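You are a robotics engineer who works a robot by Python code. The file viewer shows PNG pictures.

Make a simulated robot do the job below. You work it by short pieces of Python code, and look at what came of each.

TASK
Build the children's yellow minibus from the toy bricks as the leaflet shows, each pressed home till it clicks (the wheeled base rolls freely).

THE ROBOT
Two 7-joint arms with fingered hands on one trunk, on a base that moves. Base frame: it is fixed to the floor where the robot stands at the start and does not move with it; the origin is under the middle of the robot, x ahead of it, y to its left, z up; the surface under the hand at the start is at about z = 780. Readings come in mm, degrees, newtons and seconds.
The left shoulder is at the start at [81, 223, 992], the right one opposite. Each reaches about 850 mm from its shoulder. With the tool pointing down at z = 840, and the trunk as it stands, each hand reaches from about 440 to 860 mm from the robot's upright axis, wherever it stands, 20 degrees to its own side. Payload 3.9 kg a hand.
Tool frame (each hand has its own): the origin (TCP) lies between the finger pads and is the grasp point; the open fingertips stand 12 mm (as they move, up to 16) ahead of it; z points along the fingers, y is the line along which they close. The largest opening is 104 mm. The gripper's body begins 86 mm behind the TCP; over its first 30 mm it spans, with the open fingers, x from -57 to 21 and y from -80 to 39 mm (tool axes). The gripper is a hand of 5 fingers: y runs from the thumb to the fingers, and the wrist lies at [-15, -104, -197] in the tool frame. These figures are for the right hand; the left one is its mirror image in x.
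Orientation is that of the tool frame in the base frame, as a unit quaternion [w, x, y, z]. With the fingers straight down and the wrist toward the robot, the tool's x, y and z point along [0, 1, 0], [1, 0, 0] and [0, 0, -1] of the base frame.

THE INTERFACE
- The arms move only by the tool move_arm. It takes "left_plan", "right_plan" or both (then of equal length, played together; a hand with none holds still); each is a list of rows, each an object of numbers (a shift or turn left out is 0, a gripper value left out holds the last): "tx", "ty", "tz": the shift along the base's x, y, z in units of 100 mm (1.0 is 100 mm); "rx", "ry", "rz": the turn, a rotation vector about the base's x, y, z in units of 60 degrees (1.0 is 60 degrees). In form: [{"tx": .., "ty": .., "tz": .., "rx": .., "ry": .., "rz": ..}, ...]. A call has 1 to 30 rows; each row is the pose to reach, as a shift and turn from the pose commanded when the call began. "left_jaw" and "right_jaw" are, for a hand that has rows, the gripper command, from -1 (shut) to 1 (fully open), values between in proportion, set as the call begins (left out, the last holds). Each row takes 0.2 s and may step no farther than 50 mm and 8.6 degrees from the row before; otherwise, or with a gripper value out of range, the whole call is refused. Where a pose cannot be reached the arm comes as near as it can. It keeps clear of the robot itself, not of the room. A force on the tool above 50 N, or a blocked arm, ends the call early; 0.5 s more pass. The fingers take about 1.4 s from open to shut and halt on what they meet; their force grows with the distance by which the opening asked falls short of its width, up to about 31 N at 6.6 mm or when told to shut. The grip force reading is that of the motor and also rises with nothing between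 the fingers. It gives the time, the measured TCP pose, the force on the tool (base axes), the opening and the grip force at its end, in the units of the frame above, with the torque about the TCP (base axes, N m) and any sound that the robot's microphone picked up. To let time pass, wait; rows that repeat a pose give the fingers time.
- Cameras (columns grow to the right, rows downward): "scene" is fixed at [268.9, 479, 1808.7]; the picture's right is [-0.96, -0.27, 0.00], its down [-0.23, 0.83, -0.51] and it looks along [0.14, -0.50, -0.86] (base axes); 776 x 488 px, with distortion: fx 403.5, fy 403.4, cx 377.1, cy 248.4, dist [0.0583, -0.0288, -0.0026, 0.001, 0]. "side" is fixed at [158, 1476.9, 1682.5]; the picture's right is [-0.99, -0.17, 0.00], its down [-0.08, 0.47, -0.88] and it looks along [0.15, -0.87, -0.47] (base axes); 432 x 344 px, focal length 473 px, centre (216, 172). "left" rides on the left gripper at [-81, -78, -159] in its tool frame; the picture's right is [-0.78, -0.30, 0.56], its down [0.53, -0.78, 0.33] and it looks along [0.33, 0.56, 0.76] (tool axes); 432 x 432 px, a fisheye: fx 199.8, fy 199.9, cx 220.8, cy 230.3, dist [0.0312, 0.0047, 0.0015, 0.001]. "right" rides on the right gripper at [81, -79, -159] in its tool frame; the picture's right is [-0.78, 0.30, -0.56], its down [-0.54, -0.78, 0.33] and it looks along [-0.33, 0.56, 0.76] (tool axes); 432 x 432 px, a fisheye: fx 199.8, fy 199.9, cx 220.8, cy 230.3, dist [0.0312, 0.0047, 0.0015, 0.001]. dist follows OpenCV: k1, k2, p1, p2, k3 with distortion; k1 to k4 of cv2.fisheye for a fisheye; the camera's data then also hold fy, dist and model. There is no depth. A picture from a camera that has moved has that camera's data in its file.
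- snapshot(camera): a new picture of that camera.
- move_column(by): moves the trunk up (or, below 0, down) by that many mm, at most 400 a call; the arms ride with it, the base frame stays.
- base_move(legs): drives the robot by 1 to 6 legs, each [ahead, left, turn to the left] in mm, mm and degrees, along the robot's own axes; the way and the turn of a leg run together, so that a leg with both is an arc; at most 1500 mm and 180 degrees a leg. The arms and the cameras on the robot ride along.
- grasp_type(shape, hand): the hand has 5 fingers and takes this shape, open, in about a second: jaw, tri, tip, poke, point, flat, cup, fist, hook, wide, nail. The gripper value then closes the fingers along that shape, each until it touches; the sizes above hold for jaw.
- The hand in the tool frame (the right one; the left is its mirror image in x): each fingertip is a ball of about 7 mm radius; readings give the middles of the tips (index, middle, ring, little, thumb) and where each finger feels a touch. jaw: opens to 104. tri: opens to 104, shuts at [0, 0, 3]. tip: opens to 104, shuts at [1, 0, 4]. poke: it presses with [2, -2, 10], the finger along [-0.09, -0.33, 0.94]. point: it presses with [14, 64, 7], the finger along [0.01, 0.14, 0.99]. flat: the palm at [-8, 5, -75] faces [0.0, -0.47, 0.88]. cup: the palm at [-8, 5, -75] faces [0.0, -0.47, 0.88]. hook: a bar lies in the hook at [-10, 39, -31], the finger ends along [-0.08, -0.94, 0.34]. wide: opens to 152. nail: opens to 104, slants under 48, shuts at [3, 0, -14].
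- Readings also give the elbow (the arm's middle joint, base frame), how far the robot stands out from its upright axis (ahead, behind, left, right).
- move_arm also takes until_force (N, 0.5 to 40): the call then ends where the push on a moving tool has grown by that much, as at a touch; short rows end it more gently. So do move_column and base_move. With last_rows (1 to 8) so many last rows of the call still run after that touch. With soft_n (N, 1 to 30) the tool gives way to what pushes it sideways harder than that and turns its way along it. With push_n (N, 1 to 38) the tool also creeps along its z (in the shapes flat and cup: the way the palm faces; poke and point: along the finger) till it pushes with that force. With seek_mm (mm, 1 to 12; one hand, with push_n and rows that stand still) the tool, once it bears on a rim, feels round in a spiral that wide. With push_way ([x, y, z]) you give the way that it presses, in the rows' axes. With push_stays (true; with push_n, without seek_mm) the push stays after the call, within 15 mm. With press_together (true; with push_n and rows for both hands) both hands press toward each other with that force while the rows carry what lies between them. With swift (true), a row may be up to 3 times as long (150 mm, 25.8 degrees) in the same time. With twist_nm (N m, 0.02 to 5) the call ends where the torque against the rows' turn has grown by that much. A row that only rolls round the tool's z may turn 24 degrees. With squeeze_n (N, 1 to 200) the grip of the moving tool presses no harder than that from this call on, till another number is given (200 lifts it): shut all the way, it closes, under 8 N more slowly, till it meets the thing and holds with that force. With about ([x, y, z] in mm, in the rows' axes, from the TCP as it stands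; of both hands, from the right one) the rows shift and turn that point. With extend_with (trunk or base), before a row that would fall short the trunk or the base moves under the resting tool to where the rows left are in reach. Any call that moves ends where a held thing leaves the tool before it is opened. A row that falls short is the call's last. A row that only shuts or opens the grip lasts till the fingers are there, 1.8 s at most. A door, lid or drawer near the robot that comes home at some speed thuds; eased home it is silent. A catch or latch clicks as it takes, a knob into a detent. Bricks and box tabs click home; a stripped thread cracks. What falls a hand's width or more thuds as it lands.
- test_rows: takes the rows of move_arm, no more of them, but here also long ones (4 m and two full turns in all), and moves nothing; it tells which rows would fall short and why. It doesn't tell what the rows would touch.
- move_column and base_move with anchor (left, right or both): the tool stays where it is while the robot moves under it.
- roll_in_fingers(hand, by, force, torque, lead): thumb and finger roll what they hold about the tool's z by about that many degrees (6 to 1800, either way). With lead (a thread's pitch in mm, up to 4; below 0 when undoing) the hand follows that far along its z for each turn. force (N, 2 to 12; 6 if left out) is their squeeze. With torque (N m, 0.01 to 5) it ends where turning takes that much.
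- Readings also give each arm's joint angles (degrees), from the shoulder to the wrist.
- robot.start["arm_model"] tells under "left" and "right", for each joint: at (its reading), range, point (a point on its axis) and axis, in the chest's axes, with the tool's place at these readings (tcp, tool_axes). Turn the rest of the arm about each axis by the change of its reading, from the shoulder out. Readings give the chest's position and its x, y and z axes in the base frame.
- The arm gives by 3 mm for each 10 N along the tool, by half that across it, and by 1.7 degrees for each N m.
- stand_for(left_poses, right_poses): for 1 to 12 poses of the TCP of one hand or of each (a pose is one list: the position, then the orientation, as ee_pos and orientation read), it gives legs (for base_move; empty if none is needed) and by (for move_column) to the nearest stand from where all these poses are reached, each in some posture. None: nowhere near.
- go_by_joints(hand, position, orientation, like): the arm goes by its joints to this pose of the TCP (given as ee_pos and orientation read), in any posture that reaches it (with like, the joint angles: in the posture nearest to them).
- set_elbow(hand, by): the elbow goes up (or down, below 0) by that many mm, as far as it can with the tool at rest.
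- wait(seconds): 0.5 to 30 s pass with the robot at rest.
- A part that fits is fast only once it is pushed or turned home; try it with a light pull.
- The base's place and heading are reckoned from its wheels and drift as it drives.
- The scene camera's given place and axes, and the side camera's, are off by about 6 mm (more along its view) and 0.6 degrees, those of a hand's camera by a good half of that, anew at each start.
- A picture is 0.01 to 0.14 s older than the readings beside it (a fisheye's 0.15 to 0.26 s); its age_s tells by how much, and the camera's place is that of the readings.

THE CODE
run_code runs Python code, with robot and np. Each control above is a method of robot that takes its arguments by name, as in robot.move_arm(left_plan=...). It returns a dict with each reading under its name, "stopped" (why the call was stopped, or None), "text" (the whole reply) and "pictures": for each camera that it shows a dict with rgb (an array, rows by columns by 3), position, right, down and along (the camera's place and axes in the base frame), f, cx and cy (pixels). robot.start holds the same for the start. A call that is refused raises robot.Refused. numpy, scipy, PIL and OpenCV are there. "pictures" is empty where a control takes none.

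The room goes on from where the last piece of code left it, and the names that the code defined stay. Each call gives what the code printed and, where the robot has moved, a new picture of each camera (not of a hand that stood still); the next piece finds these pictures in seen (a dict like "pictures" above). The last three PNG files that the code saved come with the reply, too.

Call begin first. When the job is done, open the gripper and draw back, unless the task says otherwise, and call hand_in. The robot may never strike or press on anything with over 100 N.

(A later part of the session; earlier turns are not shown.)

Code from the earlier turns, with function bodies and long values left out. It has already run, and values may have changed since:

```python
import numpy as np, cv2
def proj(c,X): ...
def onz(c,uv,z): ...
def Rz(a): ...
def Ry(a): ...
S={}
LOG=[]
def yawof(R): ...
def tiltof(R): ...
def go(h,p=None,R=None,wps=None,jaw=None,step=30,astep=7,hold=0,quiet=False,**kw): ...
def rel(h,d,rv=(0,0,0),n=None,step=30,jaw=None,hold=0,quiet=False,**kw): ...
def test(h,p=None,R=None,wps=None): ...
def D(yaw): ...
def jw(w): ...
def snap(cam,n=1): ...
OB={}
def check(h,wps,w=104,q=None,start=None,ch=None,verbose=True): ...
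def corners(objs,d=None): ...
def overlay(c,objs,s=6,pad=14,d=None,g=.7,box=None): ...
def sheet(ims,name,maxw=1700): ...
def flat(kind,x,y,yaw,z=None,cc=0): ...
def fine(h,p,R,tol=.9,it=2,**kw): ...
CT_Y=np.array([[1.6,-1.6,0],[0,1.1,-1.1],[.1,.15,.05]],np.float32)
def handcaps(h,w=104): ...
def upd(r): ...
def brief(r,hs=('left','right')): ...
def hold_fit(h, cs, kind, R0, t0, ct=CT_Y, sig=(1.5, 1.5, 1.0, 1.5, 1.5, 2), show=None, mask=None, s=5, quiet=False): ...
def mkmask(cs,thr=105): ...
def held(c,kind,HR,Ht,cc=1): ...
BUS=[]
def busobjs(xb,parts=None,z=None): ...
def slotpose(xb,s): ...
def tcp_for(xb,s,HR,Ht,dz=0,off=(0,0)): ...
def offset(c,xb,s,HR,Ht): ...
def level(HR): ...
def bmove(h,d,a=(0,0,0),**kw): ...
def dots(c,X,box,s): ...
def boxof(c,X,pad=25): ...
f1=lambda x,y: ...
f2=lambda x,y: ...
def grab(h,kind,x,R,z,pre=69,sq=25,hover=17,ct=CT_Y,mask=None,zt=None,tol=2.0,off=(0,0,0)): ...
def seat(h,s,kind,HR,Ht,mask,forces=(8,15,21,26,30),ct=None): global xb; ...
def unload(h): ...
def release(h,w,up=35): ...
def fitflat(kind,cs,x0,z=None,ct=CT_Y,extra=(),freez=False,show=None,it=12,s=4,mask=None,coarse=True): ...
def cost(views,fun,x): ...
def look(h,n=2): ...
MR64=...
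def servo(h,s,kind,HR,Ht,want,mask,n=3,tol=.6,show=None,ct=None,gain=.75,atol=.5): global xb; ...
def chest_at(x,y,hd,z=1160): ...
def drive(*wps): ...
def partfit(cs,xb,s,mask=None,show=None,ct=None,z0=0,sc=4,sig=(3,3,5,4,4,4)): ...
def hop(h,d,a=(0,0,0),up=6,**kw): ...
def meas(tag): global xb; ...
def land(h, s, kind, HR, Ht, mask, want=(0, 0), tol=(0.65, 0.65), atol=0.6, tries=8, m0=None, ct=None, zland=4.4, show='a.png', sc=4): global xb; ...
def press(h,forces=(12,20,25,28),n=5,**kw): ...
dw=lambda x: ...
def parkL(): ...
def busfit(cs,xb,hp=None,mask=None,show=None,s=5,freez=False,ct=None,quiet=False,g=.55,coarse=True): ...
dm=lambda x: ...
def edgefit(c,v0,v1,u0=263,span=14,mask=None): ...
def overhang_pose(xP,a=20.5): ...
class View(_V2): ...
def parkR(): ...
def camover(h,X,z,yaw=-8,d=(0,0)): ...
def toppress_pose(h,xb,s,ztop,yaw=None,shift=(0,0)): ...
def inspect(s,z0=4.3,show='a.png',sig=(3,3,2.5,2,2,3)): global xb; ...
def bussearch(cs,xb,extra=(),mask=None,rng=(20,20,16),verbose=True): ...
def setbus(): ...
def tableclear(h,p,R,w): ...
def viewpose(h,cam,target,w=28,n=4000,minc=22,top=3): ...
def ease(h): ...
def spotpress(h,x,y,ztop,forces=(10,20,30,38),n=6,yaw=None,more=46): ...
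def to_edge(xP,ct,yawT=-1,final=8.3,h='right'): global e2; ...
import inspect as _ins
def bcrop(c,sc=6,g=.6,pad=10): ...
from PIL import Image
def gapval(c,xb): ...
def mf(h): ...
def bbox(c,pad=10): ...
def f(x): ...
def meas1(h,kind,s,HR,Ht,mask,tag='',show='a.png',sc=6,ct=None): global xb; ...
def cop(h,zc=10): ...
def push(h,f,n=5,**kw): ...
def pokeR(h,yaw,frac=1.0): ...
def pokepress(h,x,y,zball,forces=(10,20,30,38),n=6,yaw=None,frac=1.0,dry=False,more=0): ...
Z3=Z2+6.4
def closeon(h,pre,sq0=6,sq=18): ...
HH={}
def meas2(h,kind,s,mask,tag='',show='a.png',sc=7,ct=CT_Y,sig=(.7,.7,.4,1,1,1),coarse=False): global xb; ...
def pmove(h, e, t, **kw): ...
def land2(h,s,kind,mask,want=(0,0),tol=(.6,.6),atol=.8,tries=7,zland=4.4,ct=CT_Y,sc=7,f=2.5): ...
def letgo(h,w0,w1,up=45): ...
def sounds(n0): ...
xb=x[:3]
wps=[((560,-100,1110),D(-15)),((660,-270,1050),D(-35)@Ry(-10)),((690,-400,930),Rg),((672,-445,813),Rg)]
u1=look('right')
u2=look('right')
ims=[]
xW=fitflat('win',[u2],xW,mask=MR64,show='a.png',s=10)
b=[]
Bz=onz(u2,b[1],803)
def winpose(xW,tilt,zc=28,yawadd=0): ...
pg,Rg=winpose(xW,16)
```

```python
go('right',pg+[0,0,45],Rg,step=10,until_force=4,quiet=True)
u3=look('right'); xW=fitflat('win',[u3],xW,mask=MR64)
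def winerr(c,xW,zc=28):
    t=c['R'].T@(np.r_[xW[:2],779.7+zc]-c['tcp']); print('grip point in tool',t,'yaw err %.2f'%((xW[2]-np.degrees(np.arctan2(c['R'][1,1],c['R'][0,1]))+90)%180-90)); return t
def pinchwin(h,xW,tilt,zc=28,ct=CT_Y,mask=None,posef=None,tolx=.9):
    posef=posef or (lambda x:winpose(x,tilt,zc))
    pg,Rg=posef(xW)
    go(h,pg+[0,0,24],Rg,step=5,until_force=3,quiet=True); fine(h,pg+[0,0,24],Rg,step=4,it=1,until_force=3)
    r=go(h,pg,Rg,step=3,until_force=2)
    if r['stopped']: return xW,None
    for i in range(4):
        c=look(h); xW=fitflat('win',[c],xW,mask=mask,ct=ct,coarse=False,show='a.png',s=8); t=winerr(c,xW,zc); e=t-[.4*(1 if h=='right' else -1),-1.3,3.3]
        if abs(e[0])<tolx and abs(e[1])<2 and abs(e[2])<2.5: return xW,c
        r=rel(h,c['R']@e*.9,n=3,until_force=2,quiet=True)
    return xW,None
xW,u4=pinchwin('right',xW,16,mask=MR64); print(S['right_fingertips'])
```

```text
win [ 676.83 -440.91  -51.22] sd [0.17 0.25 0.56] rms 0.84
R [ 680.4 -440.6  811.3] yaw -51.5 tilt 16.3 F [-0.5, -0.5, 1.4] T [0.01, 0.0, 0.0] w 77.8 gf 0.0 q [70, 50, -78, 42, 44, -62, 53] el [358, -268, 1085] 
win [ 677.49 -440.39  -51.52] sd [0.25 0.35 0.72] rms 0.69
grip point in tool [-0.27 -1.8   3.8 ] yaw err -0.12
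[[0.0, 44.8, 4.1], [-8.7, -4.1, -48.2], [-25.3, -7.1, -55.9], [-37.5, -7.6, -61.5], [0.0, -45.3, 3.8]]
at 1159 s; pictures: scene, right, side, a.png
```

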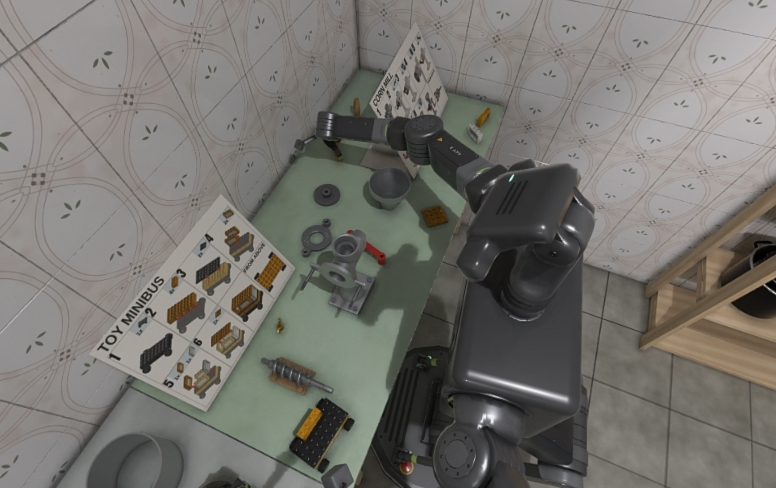

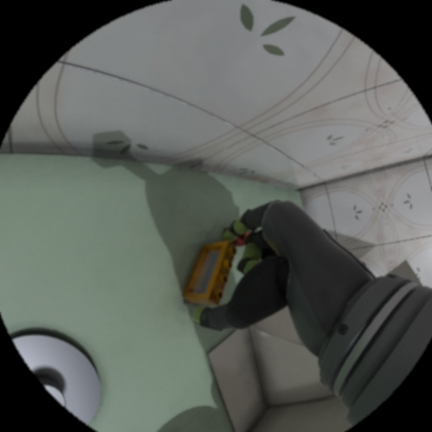

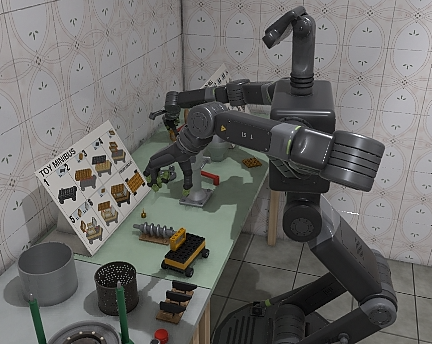

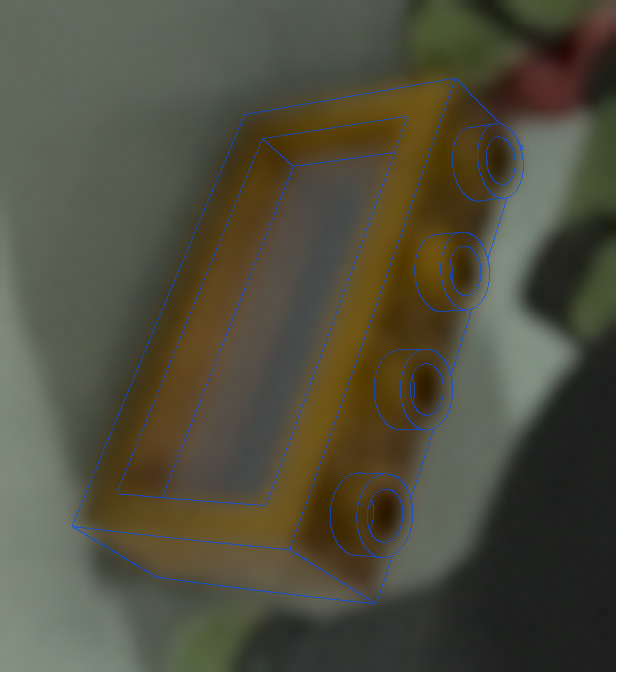

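```python
closeon('right',70,sq0=5,sq=14)
R0=u4['R'].T@Rz(xW[2]); t0=u4['R'].T@(np.r_[xW[:2],779.7]-u4['tcp'])
u5=look('right'); HR,Ht=hold_fit('right',[u5],'win',R0,t0,mask=MR64); print(t0,R0[:,2]*57.3)
r=rel('right',(0,0,12),n=5,until_force=4); r=rel('right',(0,5,35),n=5)
u6=look('right'); HR,Ht=hold_fit('right',[u6],'win',HR,Ht,mask=MR64,show='a.png',s=9,sig=(1.5,1.5,.7,2,2,2))
```

```text
R [ 680.5 -440.6  811.6] yaw -51.4 tilt 16.2 F [-0.04, -0.05, 0.0] T [-0.02, -0.02, -0.01] w 60.7 gf 5.0 q [70, 50, -78, 42, 44, -62, 53] el [361, -271, 1084] touch [[0.2, 29.8, 4.1], None, None, None, [0.4, -33.2, 2.7]]
R [ 680.5 -440.6  811.5] yaw -51.4 tilt 16.2 F [-0.24, -0.03, -0.15] T [0.0, 0.04, -0.04] w 56.8 gf 14.3 q [70, 50, -78, 42, 44, -62, 53] el [361, -271, 1084] touch [[-0.2, 30.6, 3.9], None, None, None, [-0.4, -33.1, 3.0]]
[[-0.2, 34.8, 3.6], [-8.9, -2.1, -58.7], [-25.1, -4.4, -65.1], [-37.0, -6.1, -70.2], [-0.3, -38.0, 3.1]]
in hand t [ 6.95 -2.56 31.09] up [-14.99   0.16 -55.3 ] x axis angle 89.94 sd [0.41 0.56 0.74 0.86 0.65 0.57] rms 0.73
[ 7.57 -1.76 30.67] [-16.05  -0.07 -55.01]
R [ 679.4 -440.8  824.6] yaw -51.4 tilt 16.2 F [-0.2, 0.2, 0.6] T [-0.01, 0.04, -0.01] w 56.8 gf 14.0 q [70, 50, -78, 43, 44, -63, 52] el [357, -272, 1090] touch [[0.1, 31.0, 3.8], None, None, None, [0.1, -32.8, 2.8]]
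R [ 679.6 -435.2  858.5] yaw -51.6 tilt 16.2 F [0.8, 0.5, 0.5] T [0.01, 0.0, 0.04] w 56.8 gf 14.3 q [73, 53, -77, 49, 43, -68, 52] el [349, -283, 1102] touch [[-0.9, 30.7, 4.4], None, None, None, [-0.1, -33.4, 3.5]]
in hand t [ 7.34 -2.27 31.06] up [-15.46  -0.05 -55.18] x axis angle 89.82 sd [0.24 0.35 0.51 0.64 0.42 0.37] rms 0.75
at 1167 s; pictures: scene, right, side, a.png
```

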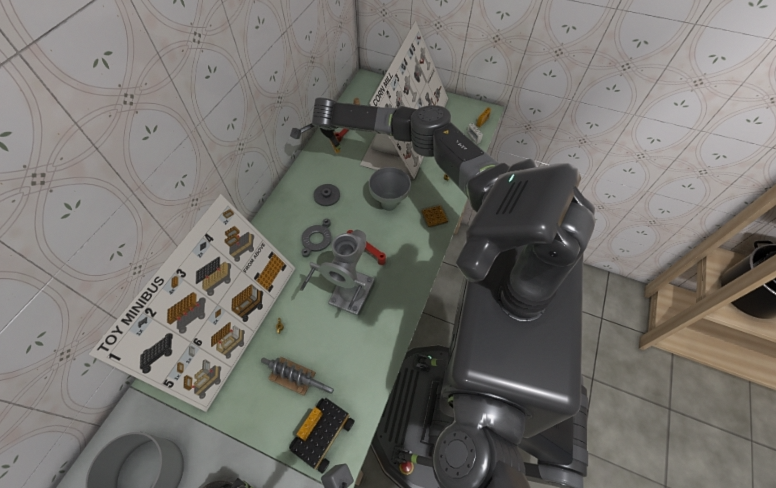

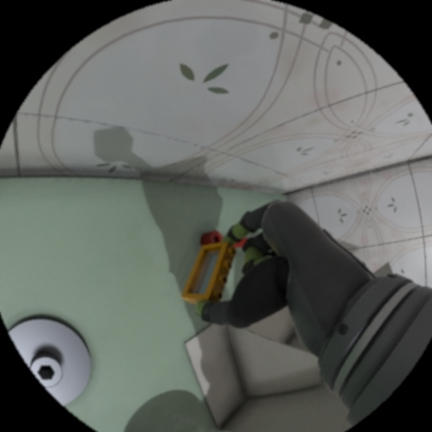

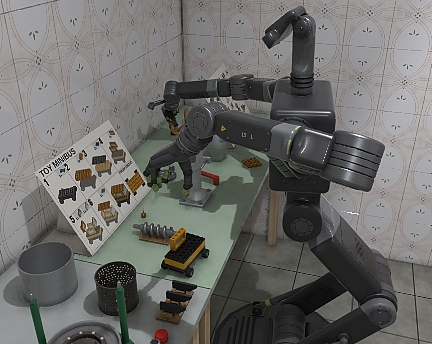

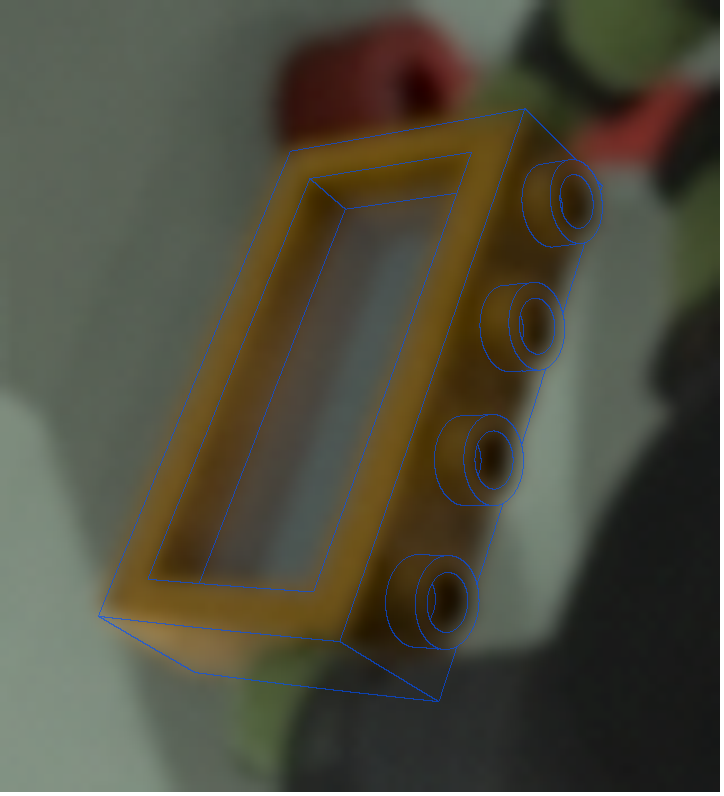

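```python
HH['right']=(HR,Ht); T=Ry(-15.5)
wps=[((665,-400,950),D(-48)@T),((650,-270,1070),D(-35)@T),((560,-110,1140),D(-15)@T),((470,-40,1145),D(10)@T)]
check('right',wps,w=64); t=test('right',wps=wps); print(t)
if 'every row' in t:
    go('right',wps=wps,step=22,astep=5)
    r=drive((-50,200,0)); 
    if not r['stopped']: r=drive((-54,385,-8))
    c=look('right'); HR,Ht=hold_fit('right',[c],'win',HR,Ht,mask=MR64,sig=(1.5,1.5,.7,2,2,2))
```

```text
to [ 665. -400.  950.] err 0 q [80, 61, -75, 67, 45, -81, 51] el [321, -309, 1138] [('wall', ('idx', 62)), ('millleaf', ('wrist', 73)), ('crank', ('mid', 98))]
to [ 650. -270. 1070.] err 0 q [91, 60, -71, 90, 49, -100, 50] el [327, -307, 1173] [('wall', ('idx', 79)), ('millleaf', ('lit', 96)), ('hopper', ('thumb', 145))]
to [ 560. -110. 1140.] err 0 q [101, 55, -67, 117, 65, -115, 58] el [344, -292, 1208] [('wall', ('idx', 130)), ('mill', ('thumb', 141)), ('millleaf', ('mid', 192))]
to [ 470.  -40. 1145.] err 0 q [103, 57, -59, 136, 82, -111, 57] el [335, -297, 1217] [('mill', ('idx', 101)), ('millleaf', ('upper', 238)), ('busleaf', ('idx', 253))]
every row is in reach
right fingertips at the last pose, as now bent (base frame): [[503.0, -36.0, 1141.0], [466.0, -35.0, 1205.0], [466.0, -48.0, 1215.0], [466.0, -59.0, 1223.0], [431.0, -49.0, 1143.0]]
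R [ 468.6  -42.9 1146.4] yaw 10.2 tilt 15.4 F [0.8, -0.2, 0.4] T [0.01, 0.01, 0.02] w 56.9 gf 14.0 q [117, 60, -74, 136, 86, -103, 57] el [311, -312, 1247] touch [[-0.2, 30.5, 3.1], None, None, None, [0.1, -33.0, 2.9]]
L [ 243.7  554.6 1113.8] yaw -12.9 tilt 0.2 F [0.5, -0.3, -0.4] T [0.01, -0.01, -0.01] w 59.1 gf 0.0 q [50, 122, -28, 135, 112, -55, 15] el [-133, 704, 1300] 
R [ 290.4  -34.5 1147.7] yaw 10.0 tilt 15.4 F [0.1, -0.1, 0.6] T [-0.02, -0.01, 0.01] w 56.9 gf 14.2 q [117, 60, -74, 136, 86, -103, 57] el [133, -301, 1252] touch [[-0.1, 30.6, 3.4], None, None, None, [-0.4, -32.9, 2.7]]
[-51.5, 197.3, -0.1]
L [ 288.9  694.8 1113.1] yaw -20.7 tilt 0.3 F [-0.5, 0.6, -0.3] T [-0.03, 0.01, 0.02] w 59.1 gf 0.0 q [50, 122, -28, 135, 112, -55, 15] el [-67, 894, 1298] 
R [ 255.5  103.4 1146.6] yaw 2.2 tilt 15.5 F [0.5, -0.1, 0.2] T [-0.01, -0.01, 0.0] w 56.9 gf 14.0 q [117, 60, -74, 136, 86, -103, 57] el [61, -137, 1251] touch [[-0.3, 31.4, 3.5], None, None, None, [0.1, -33.2, 3.2]]
[-50.2, 377.7, -8.1]
in hand t [ 7.96 -2.   30.49] up [-15.8   -0.36 -55.08] x axis angle 89.50 sd [0.15 0.25 0.38 0.4  0.25 0.21] rms 1.78
at 1179 s; pictures: scene, right, left, side
```

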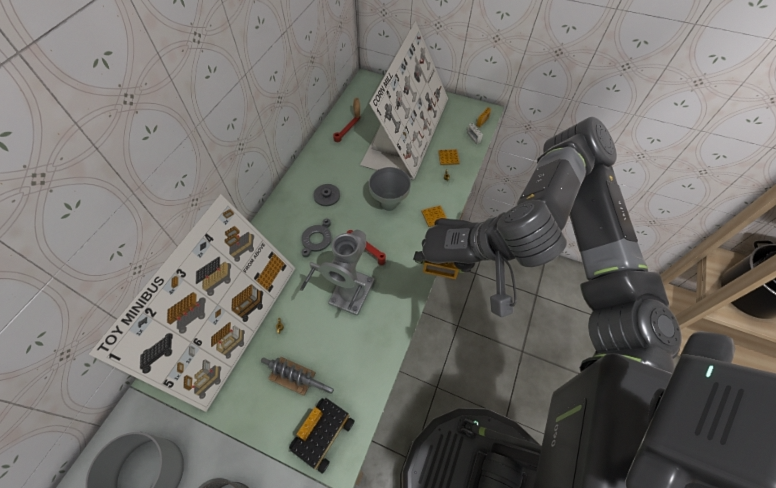

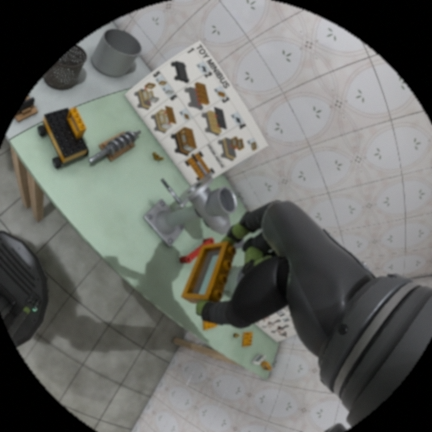

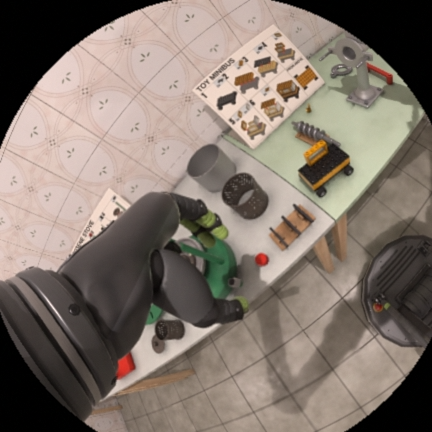

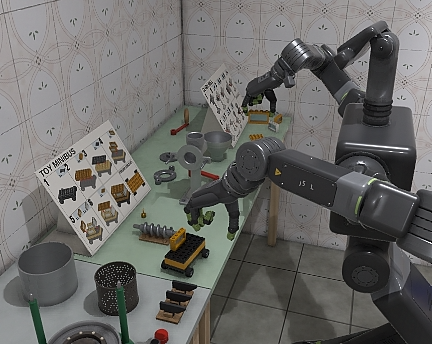

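```python
s=('win',1,0,24,0,Z3); fr=[c]
pT,RT=tcp_for(xb,s,HR,Ht,dz=45); print(pT,yawof(RT),tiltof(RT))
wps=[((270,200,1040),D(35)@T),((330,340,970),RT),(pT+[0,0,20],RT),(pT,RT)]
check('right',wps,w=64); t=test('right',wps=wps+[(pT-[0,0,45],RT)]); print(t)
if 'every row' in t:
    for w_ in wps[:3]: go('right',*w_,step=22,astep=6,quiet=True); fr.append(look('right'))
    MRT=mkmask(fr,thr=75); MRT=np.maximum(MRT,0)
    Image.fromarray(np.hstack([fr[-1]['rgb'],(fr[-1]['rgb']*(1-.6*MRT[...,None])+[120,0,0]*MRT[...,None]).clip(0,255).astype(np.uint8)])).save('b.png')
    xb=bussearch([fr[-1]],xb,mask=MRT,rng=(14,14,4))
    xb=busfit(fr[-2:],xb,hp=('win',HR,Ht),mask=MRT,show='a.png',s=6); offset(fr[-1],xb,s,HR,Ht)
```

```text
[405.71 413.01 912.99] 72.42716392521638 16.008042712107336
to [ 270.  200. 1040.] err 0 q [100, 55, -81, 144, 68, -79, 44] el [101, -124, 1203] [('mill', ('mid', 138)), ('bus', ('idx', 196)), ('auger', ('idx', 253))]
to [330. 340. 970.] err 0 q [90, 33, -89, 123, 66, -57, 10] el [196, -42, 1161] [('bus', ('mid', 74)), ('mill', ('mid', 143)), ('auger', ('mid', 171))]
to [405.71 413.01 932.99] err 0 q [86, 17, -91, 100, 66, -52, 4] el [241, 39, 1139] [('bus', ('idx', 27)), ('other', ('idx', 109)), ('auger', ('thumb', 124))]
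to [405.71 413.01 912.99] err 0 q [84, 17, -92, 100, 63, -51, 4] el [240, 40, 1128] [('bus', ('idx', 8)), ('other', ('idx', 97)), ('auger', ('thumb', 108))]
every row is in reach
right fingertips at the last pose, as now bent (base frame): [[418.0, 446.0, 864.0], [399.0, 414.0, 928.0], [411.0, 408.0, 938.0], [421.0, 403.0, 946.0], [396.0, 376.0, 866.0]]
search [425.79 404.93  73.76]
bus [425.78 404.82  73.44] sd [0.05 0.07 0.06] rms 2.04
offset along,across,up [ 1.82 -0.6  65.51] turn [ 0.12  0.14 -0.47]
at 1187 s; pictures: scene, right, side, b.png, a.png
```

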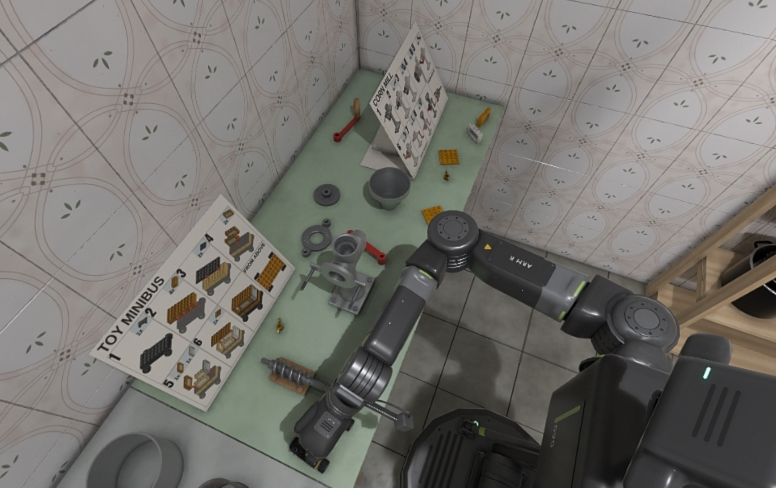

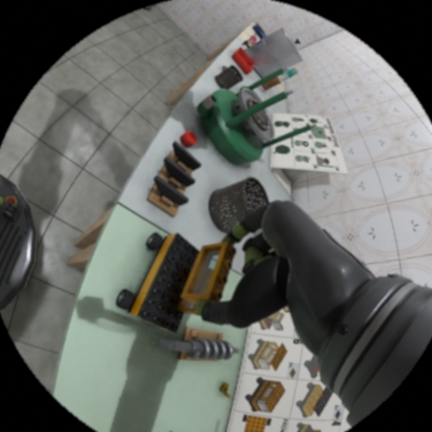

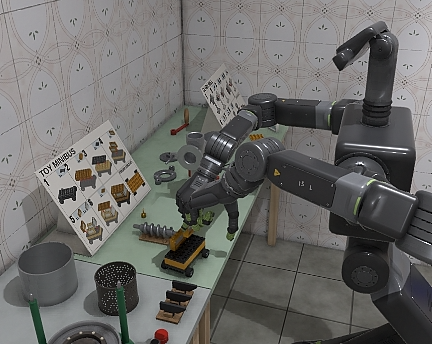

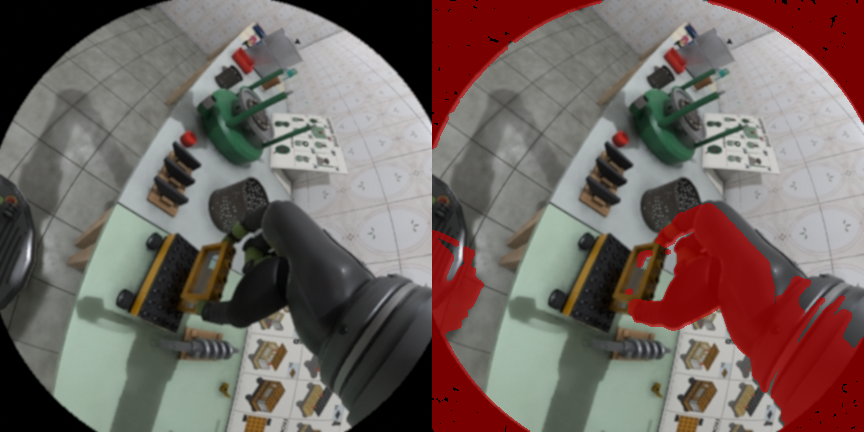

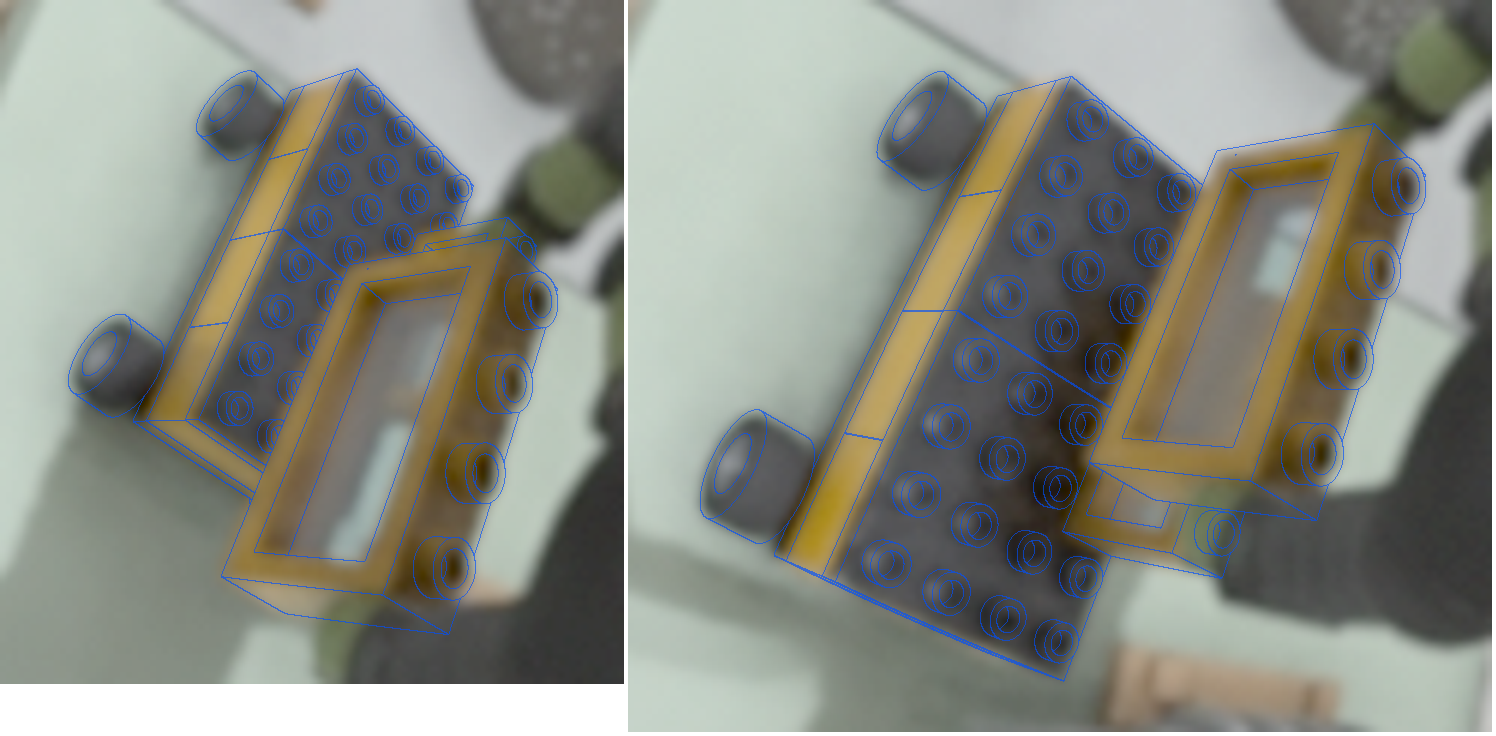

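```python
M=MRT.copy(); M[232:301,170:237]=0; M[:, :120]=0; MRT=np.maximum(M,MR64*(np.arange(432)[None,:]>240)).astype(np.uint8)
HH['right']=(HR,Ht)
pT,RT=tcp_for(xb,s,HR,Ht,dz=16)
go('right',pT,RT,step=8,quiet=True,until_force=3)
rel('right',(0,0,0),n=2,jaw=-1,squeeze_n=20,quiet=True)
ok=land2('right',s,'win',MRT); print(ok)
```

```text
now Ht [ 6.92 -2.45 30.66] rms 1.56 1.87 bus [427.12 404.56  73.27] offset along,across,up [-2.27 -0.73 16.42] turn [-0.66  0.64 -0.18]
try Ht [ 7.88 -2.26 30.78] rms 1.65 1.88 bus [427.66 403.87  73.45] offset along,across,up [-0.35  1.13  5.71] turn [ 0.58  0.22 -1.53]
try Ht [ 7.51 -2.3  30.83] rms 1.58 1.80 bus [427.19 404.31  73.44] offset along,across,up [ 0.29 -0.96  5.22] turn [-0.17  0.18 -0.05]
try Ht [ 7.51 -2.27 30.88] rms 1.65 1.87 bus [426.57 404.41  73.52] offset along,across,up [0.24 0.47 5.55] turn [-0.22  0.11 -0.11]
landed F3.0 Ht [ 7.12 -2.2  30.85] rms 1.64 1.86 bus [426.49 404.21  73.5 ] offset along,across,up [0.   0.09 4.14] turn [-0.29  0.09 -0.12]
True
at 1198 s; pictures: scene, right, side, a.png
```

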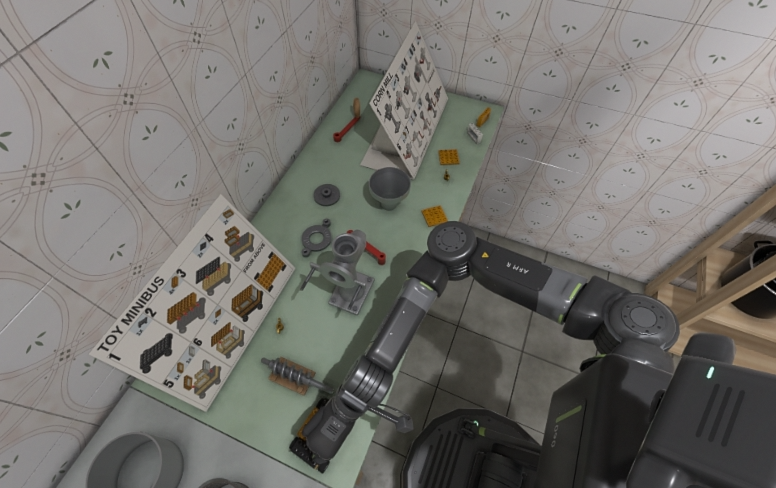

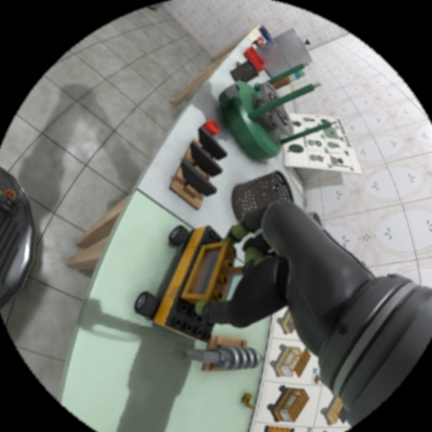

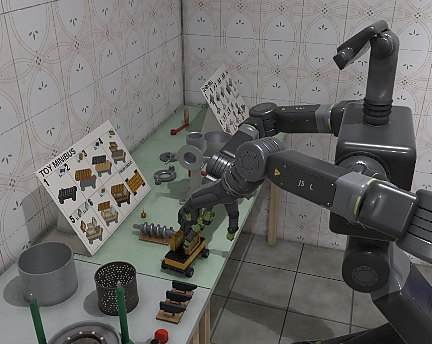

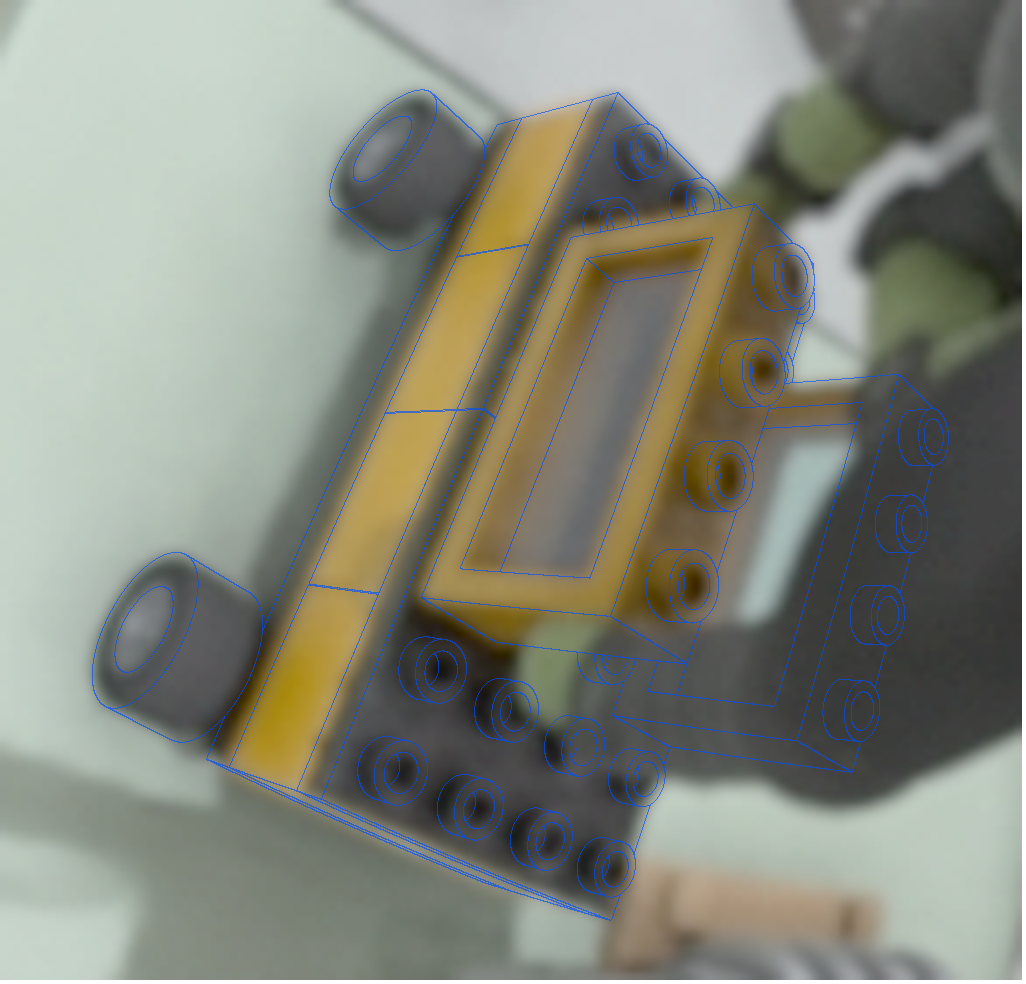

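```python
n0=len(LOG)
ok=press('right',(7,11,14,17),push_way=[0,0,-1]); print(ok)
c,d,a=meas2('right','win',s,MRT,'pressed',sig=(1.5,1.5,1.5,3,3,3))
```

```text
push 7 [401.8 414.7 870.8] F [0.0, -0.5, 6.4] cop [ 7.68 24.77] w 55.7 [[0.2, 31.2, 4.4], None, None, None, [0.2, -33.6, 2.7]] []
push 11 [401.8 414.6 870.9] F [-0.1, -0.6, 9.1] cop [ 2.76 21.87] w 55.6 [[-0.3, 30.8, 4.7], None, None, None, [-1.0, -33.1, 3.5]] []
push 14 [401.7 414.6 868.5] F [-0.3, 0.4, 14.2] cop [-2.69 24.84] w 55.7 [[-1.1, 30.2, 4.5], None, None, None, [-1.1, -32.8, 3.5]] ['heard: click']
True
pressed Ht [ 5.92 -1.88 30.25] rms 1.55 1.86 bus [427.02 404.88  73.42] offset along,across,up [ 0.7  -0.59  0.29] turn [-0.57 -0.26  0.45]
at 1202 s; pictures: scene, right, side, a.png
```

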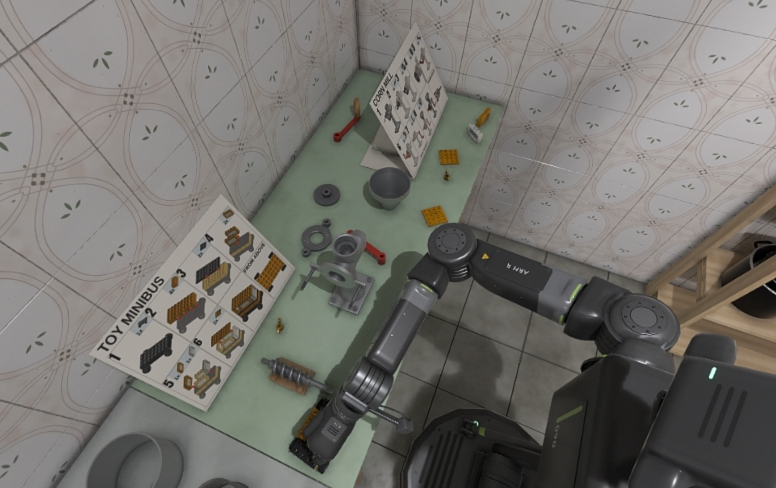

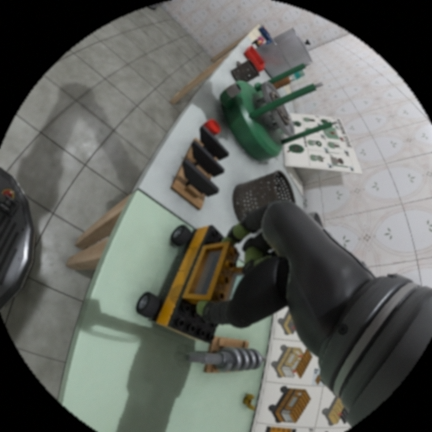

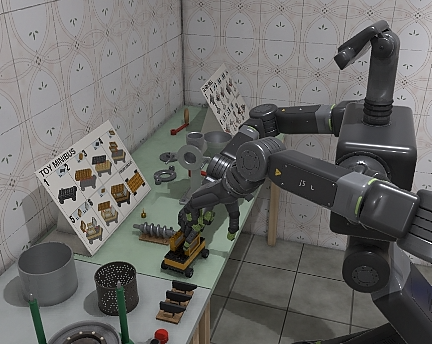

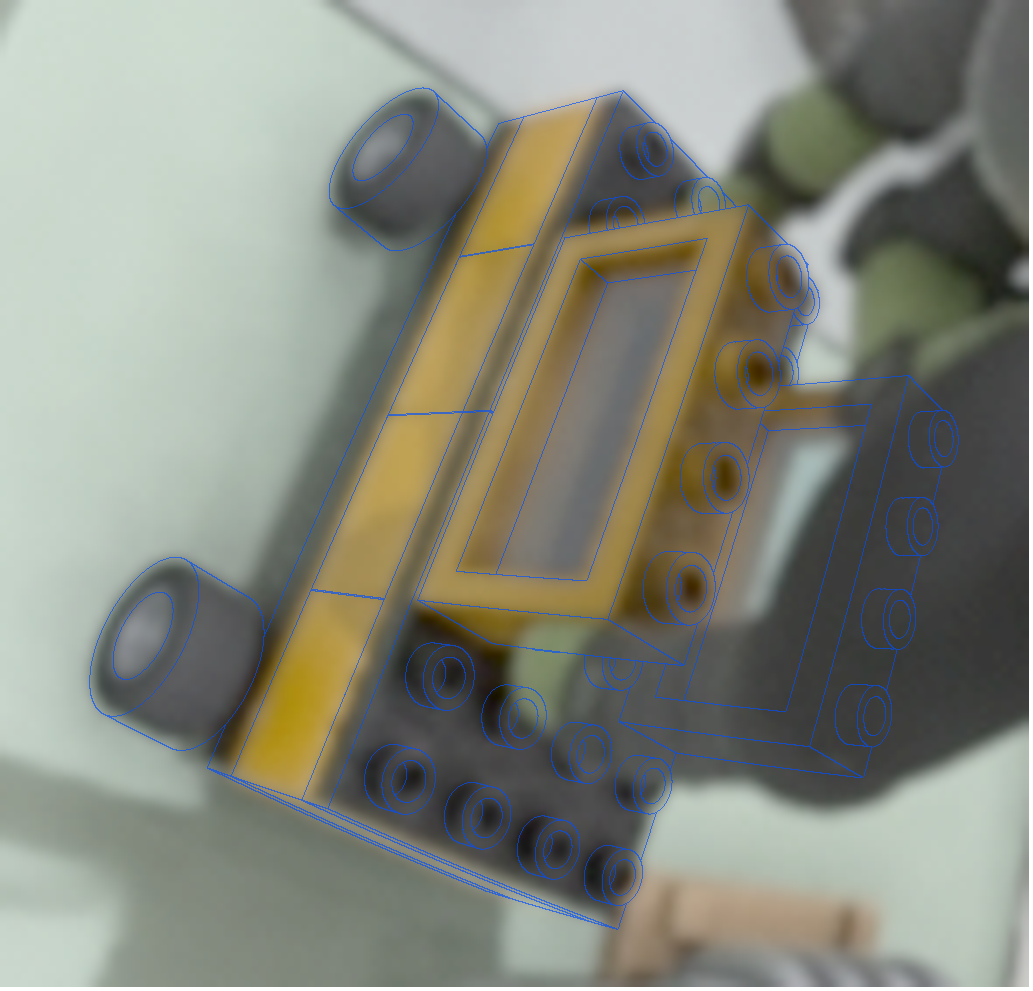

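```python
ok=letgo('right',62,82,up=50); sounds(n0)
BUS.append(s); setbus()
c=look('right'); xb=busfit([c],xb,mask=MRT,show='a.png',s=6)
print({k:(np.round(v.min(0)),np.round(v.max(0))) for k,v in OB.items()})
```

```text
F [-0.37  0.49 13.37]; F [-0.22 -0.07  8.95]; F [ 1.28 -0.09  5.5 ]; F [ 1.12 -0.48  3.86]; F [ 1.26 -0.46  2.23]; [[0.2, 48.4, 3.6], [-8.0, -3.7, -47.8], [-25.3, -7.3, -56.6], [-36.3, -8.3, -62.4], [0.5, -49.2, 3.3]] None [-0.2, 0.3, -0.4]
R [401.2 413.8 918.9] yaw 73.7 tilt 16.1 F [-0.3, -0.4, 0.0] T [-0.02, 0.04, 0.01] w 82.6 gf 0.0 q [84, 17, -91, 101, 63, -52, 3] el [242, 33, 1124] 
sounds: [(1201.5, 'heard: click')]
bus [425.84 403.77  73.33] sd [0.03 0.04 0.05] rms 2.55
{'mill': (array([409., -28., 780.]), array([ 557.,  159., 1034.])), 'hopper': (array([ 382., -354.,  780.]), array([ 514., -222.,  888.])), 'busleaf': (array([647., -22., 780.]), array([ 905.,  432., 1050.])), 'millleaf': (array([ 350., -842.,  780.]), array([ 578., -405., 1040.])), 'crank': (array([ 650., -644.,  780.]), array([ 705., -497.,  870.])), 'bar': (array([ 402., -144.,  780.]), array([536., -71., 816.])), 'ring': (array([ 574., -180.,  780.]), array([666., -36., 800.])), 'disc': (array([ 601., -319.,  780.]), array([ 689., -231.,  815.])), 'auger': (array([429., 259., 788.]), array([621., 331., 836.])), 'nut1': (array([606., 178., 780.]), array([634., 206., 812.])), 'nut2': (array([ 276., -454.,  780.]), array([ 304., -426.,  812.])), 'wall': (array([ 733., -905.,  780.]), array([ 940.,  600., 1500.])), 'rwall': (array([-300., -905.,  700.]), array([ 733., -790., 1500.])), 'other': (array([370., 515., 780.]), array([835., 685., 900.])), 'press': (array([388., 656., 780.]), array([ 665.,  935., 1070.])), 'bus': (array([365., 330., 780.]), array([489., 479., 890.]))}
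at 1217 s; pictures: scene, right, side, a.png
```

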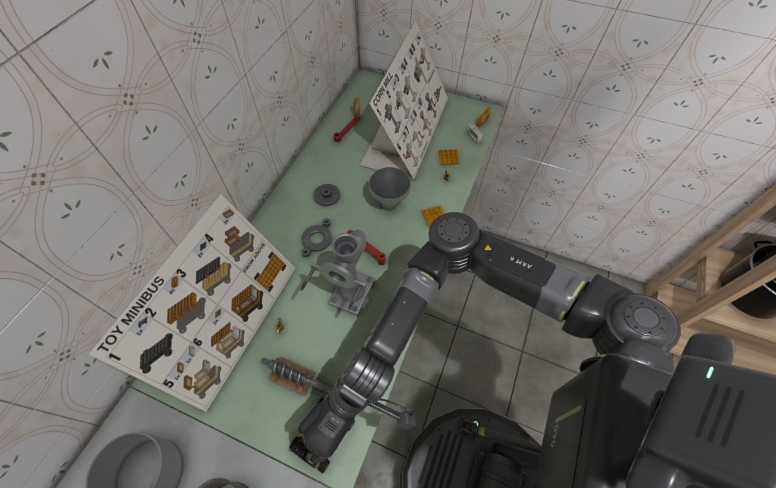

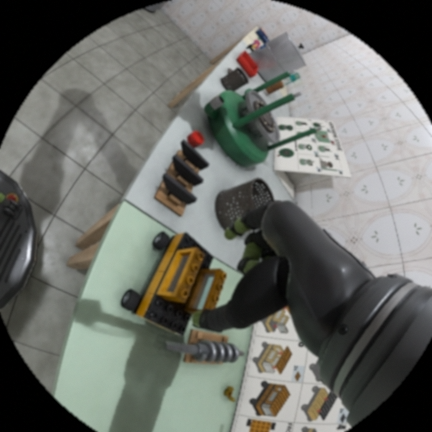

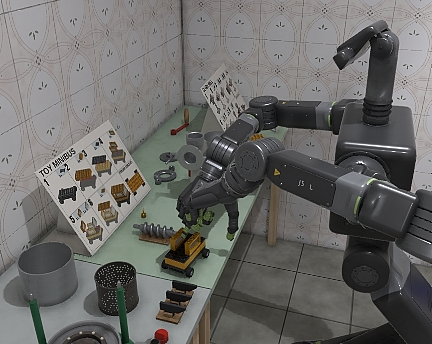

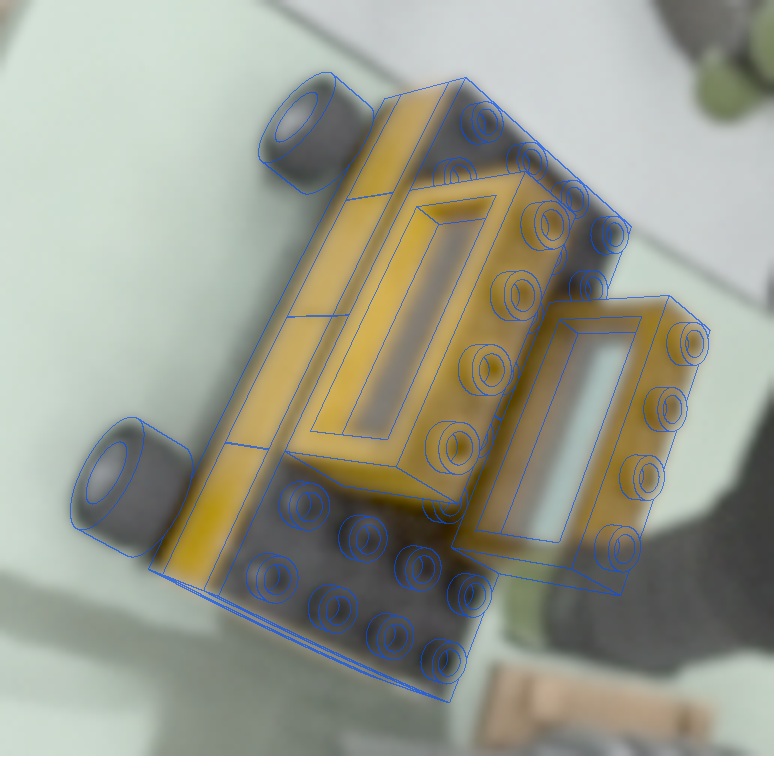

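```python
sc_=snap('scene')
Image.fromarray(cv2.resize(sc_['rgb'][90:190,420:520],None,fx=10,fy=10,interpolation=cv2.INTER_CUBIC)).save('a.png')
for nm,a,b in(('W3',(479.5,121),(488,108.5)),('white',(472,126),(480,137))):
    A,B=onz(sc_,np.array(a),818),onz(sc_,np.array(b),818); print(nm,(A+B)/2,np.degrees(np.arctan2(*(B-A)[1::-1])),np.linalg.norm(B-A))
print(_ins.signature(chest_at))
```

```text
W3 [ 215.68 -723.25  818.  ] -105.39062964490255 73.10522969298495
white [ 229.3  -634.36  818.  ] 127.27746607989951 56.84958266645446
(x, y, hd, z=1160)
at 1217 s; pictures: a.png
```

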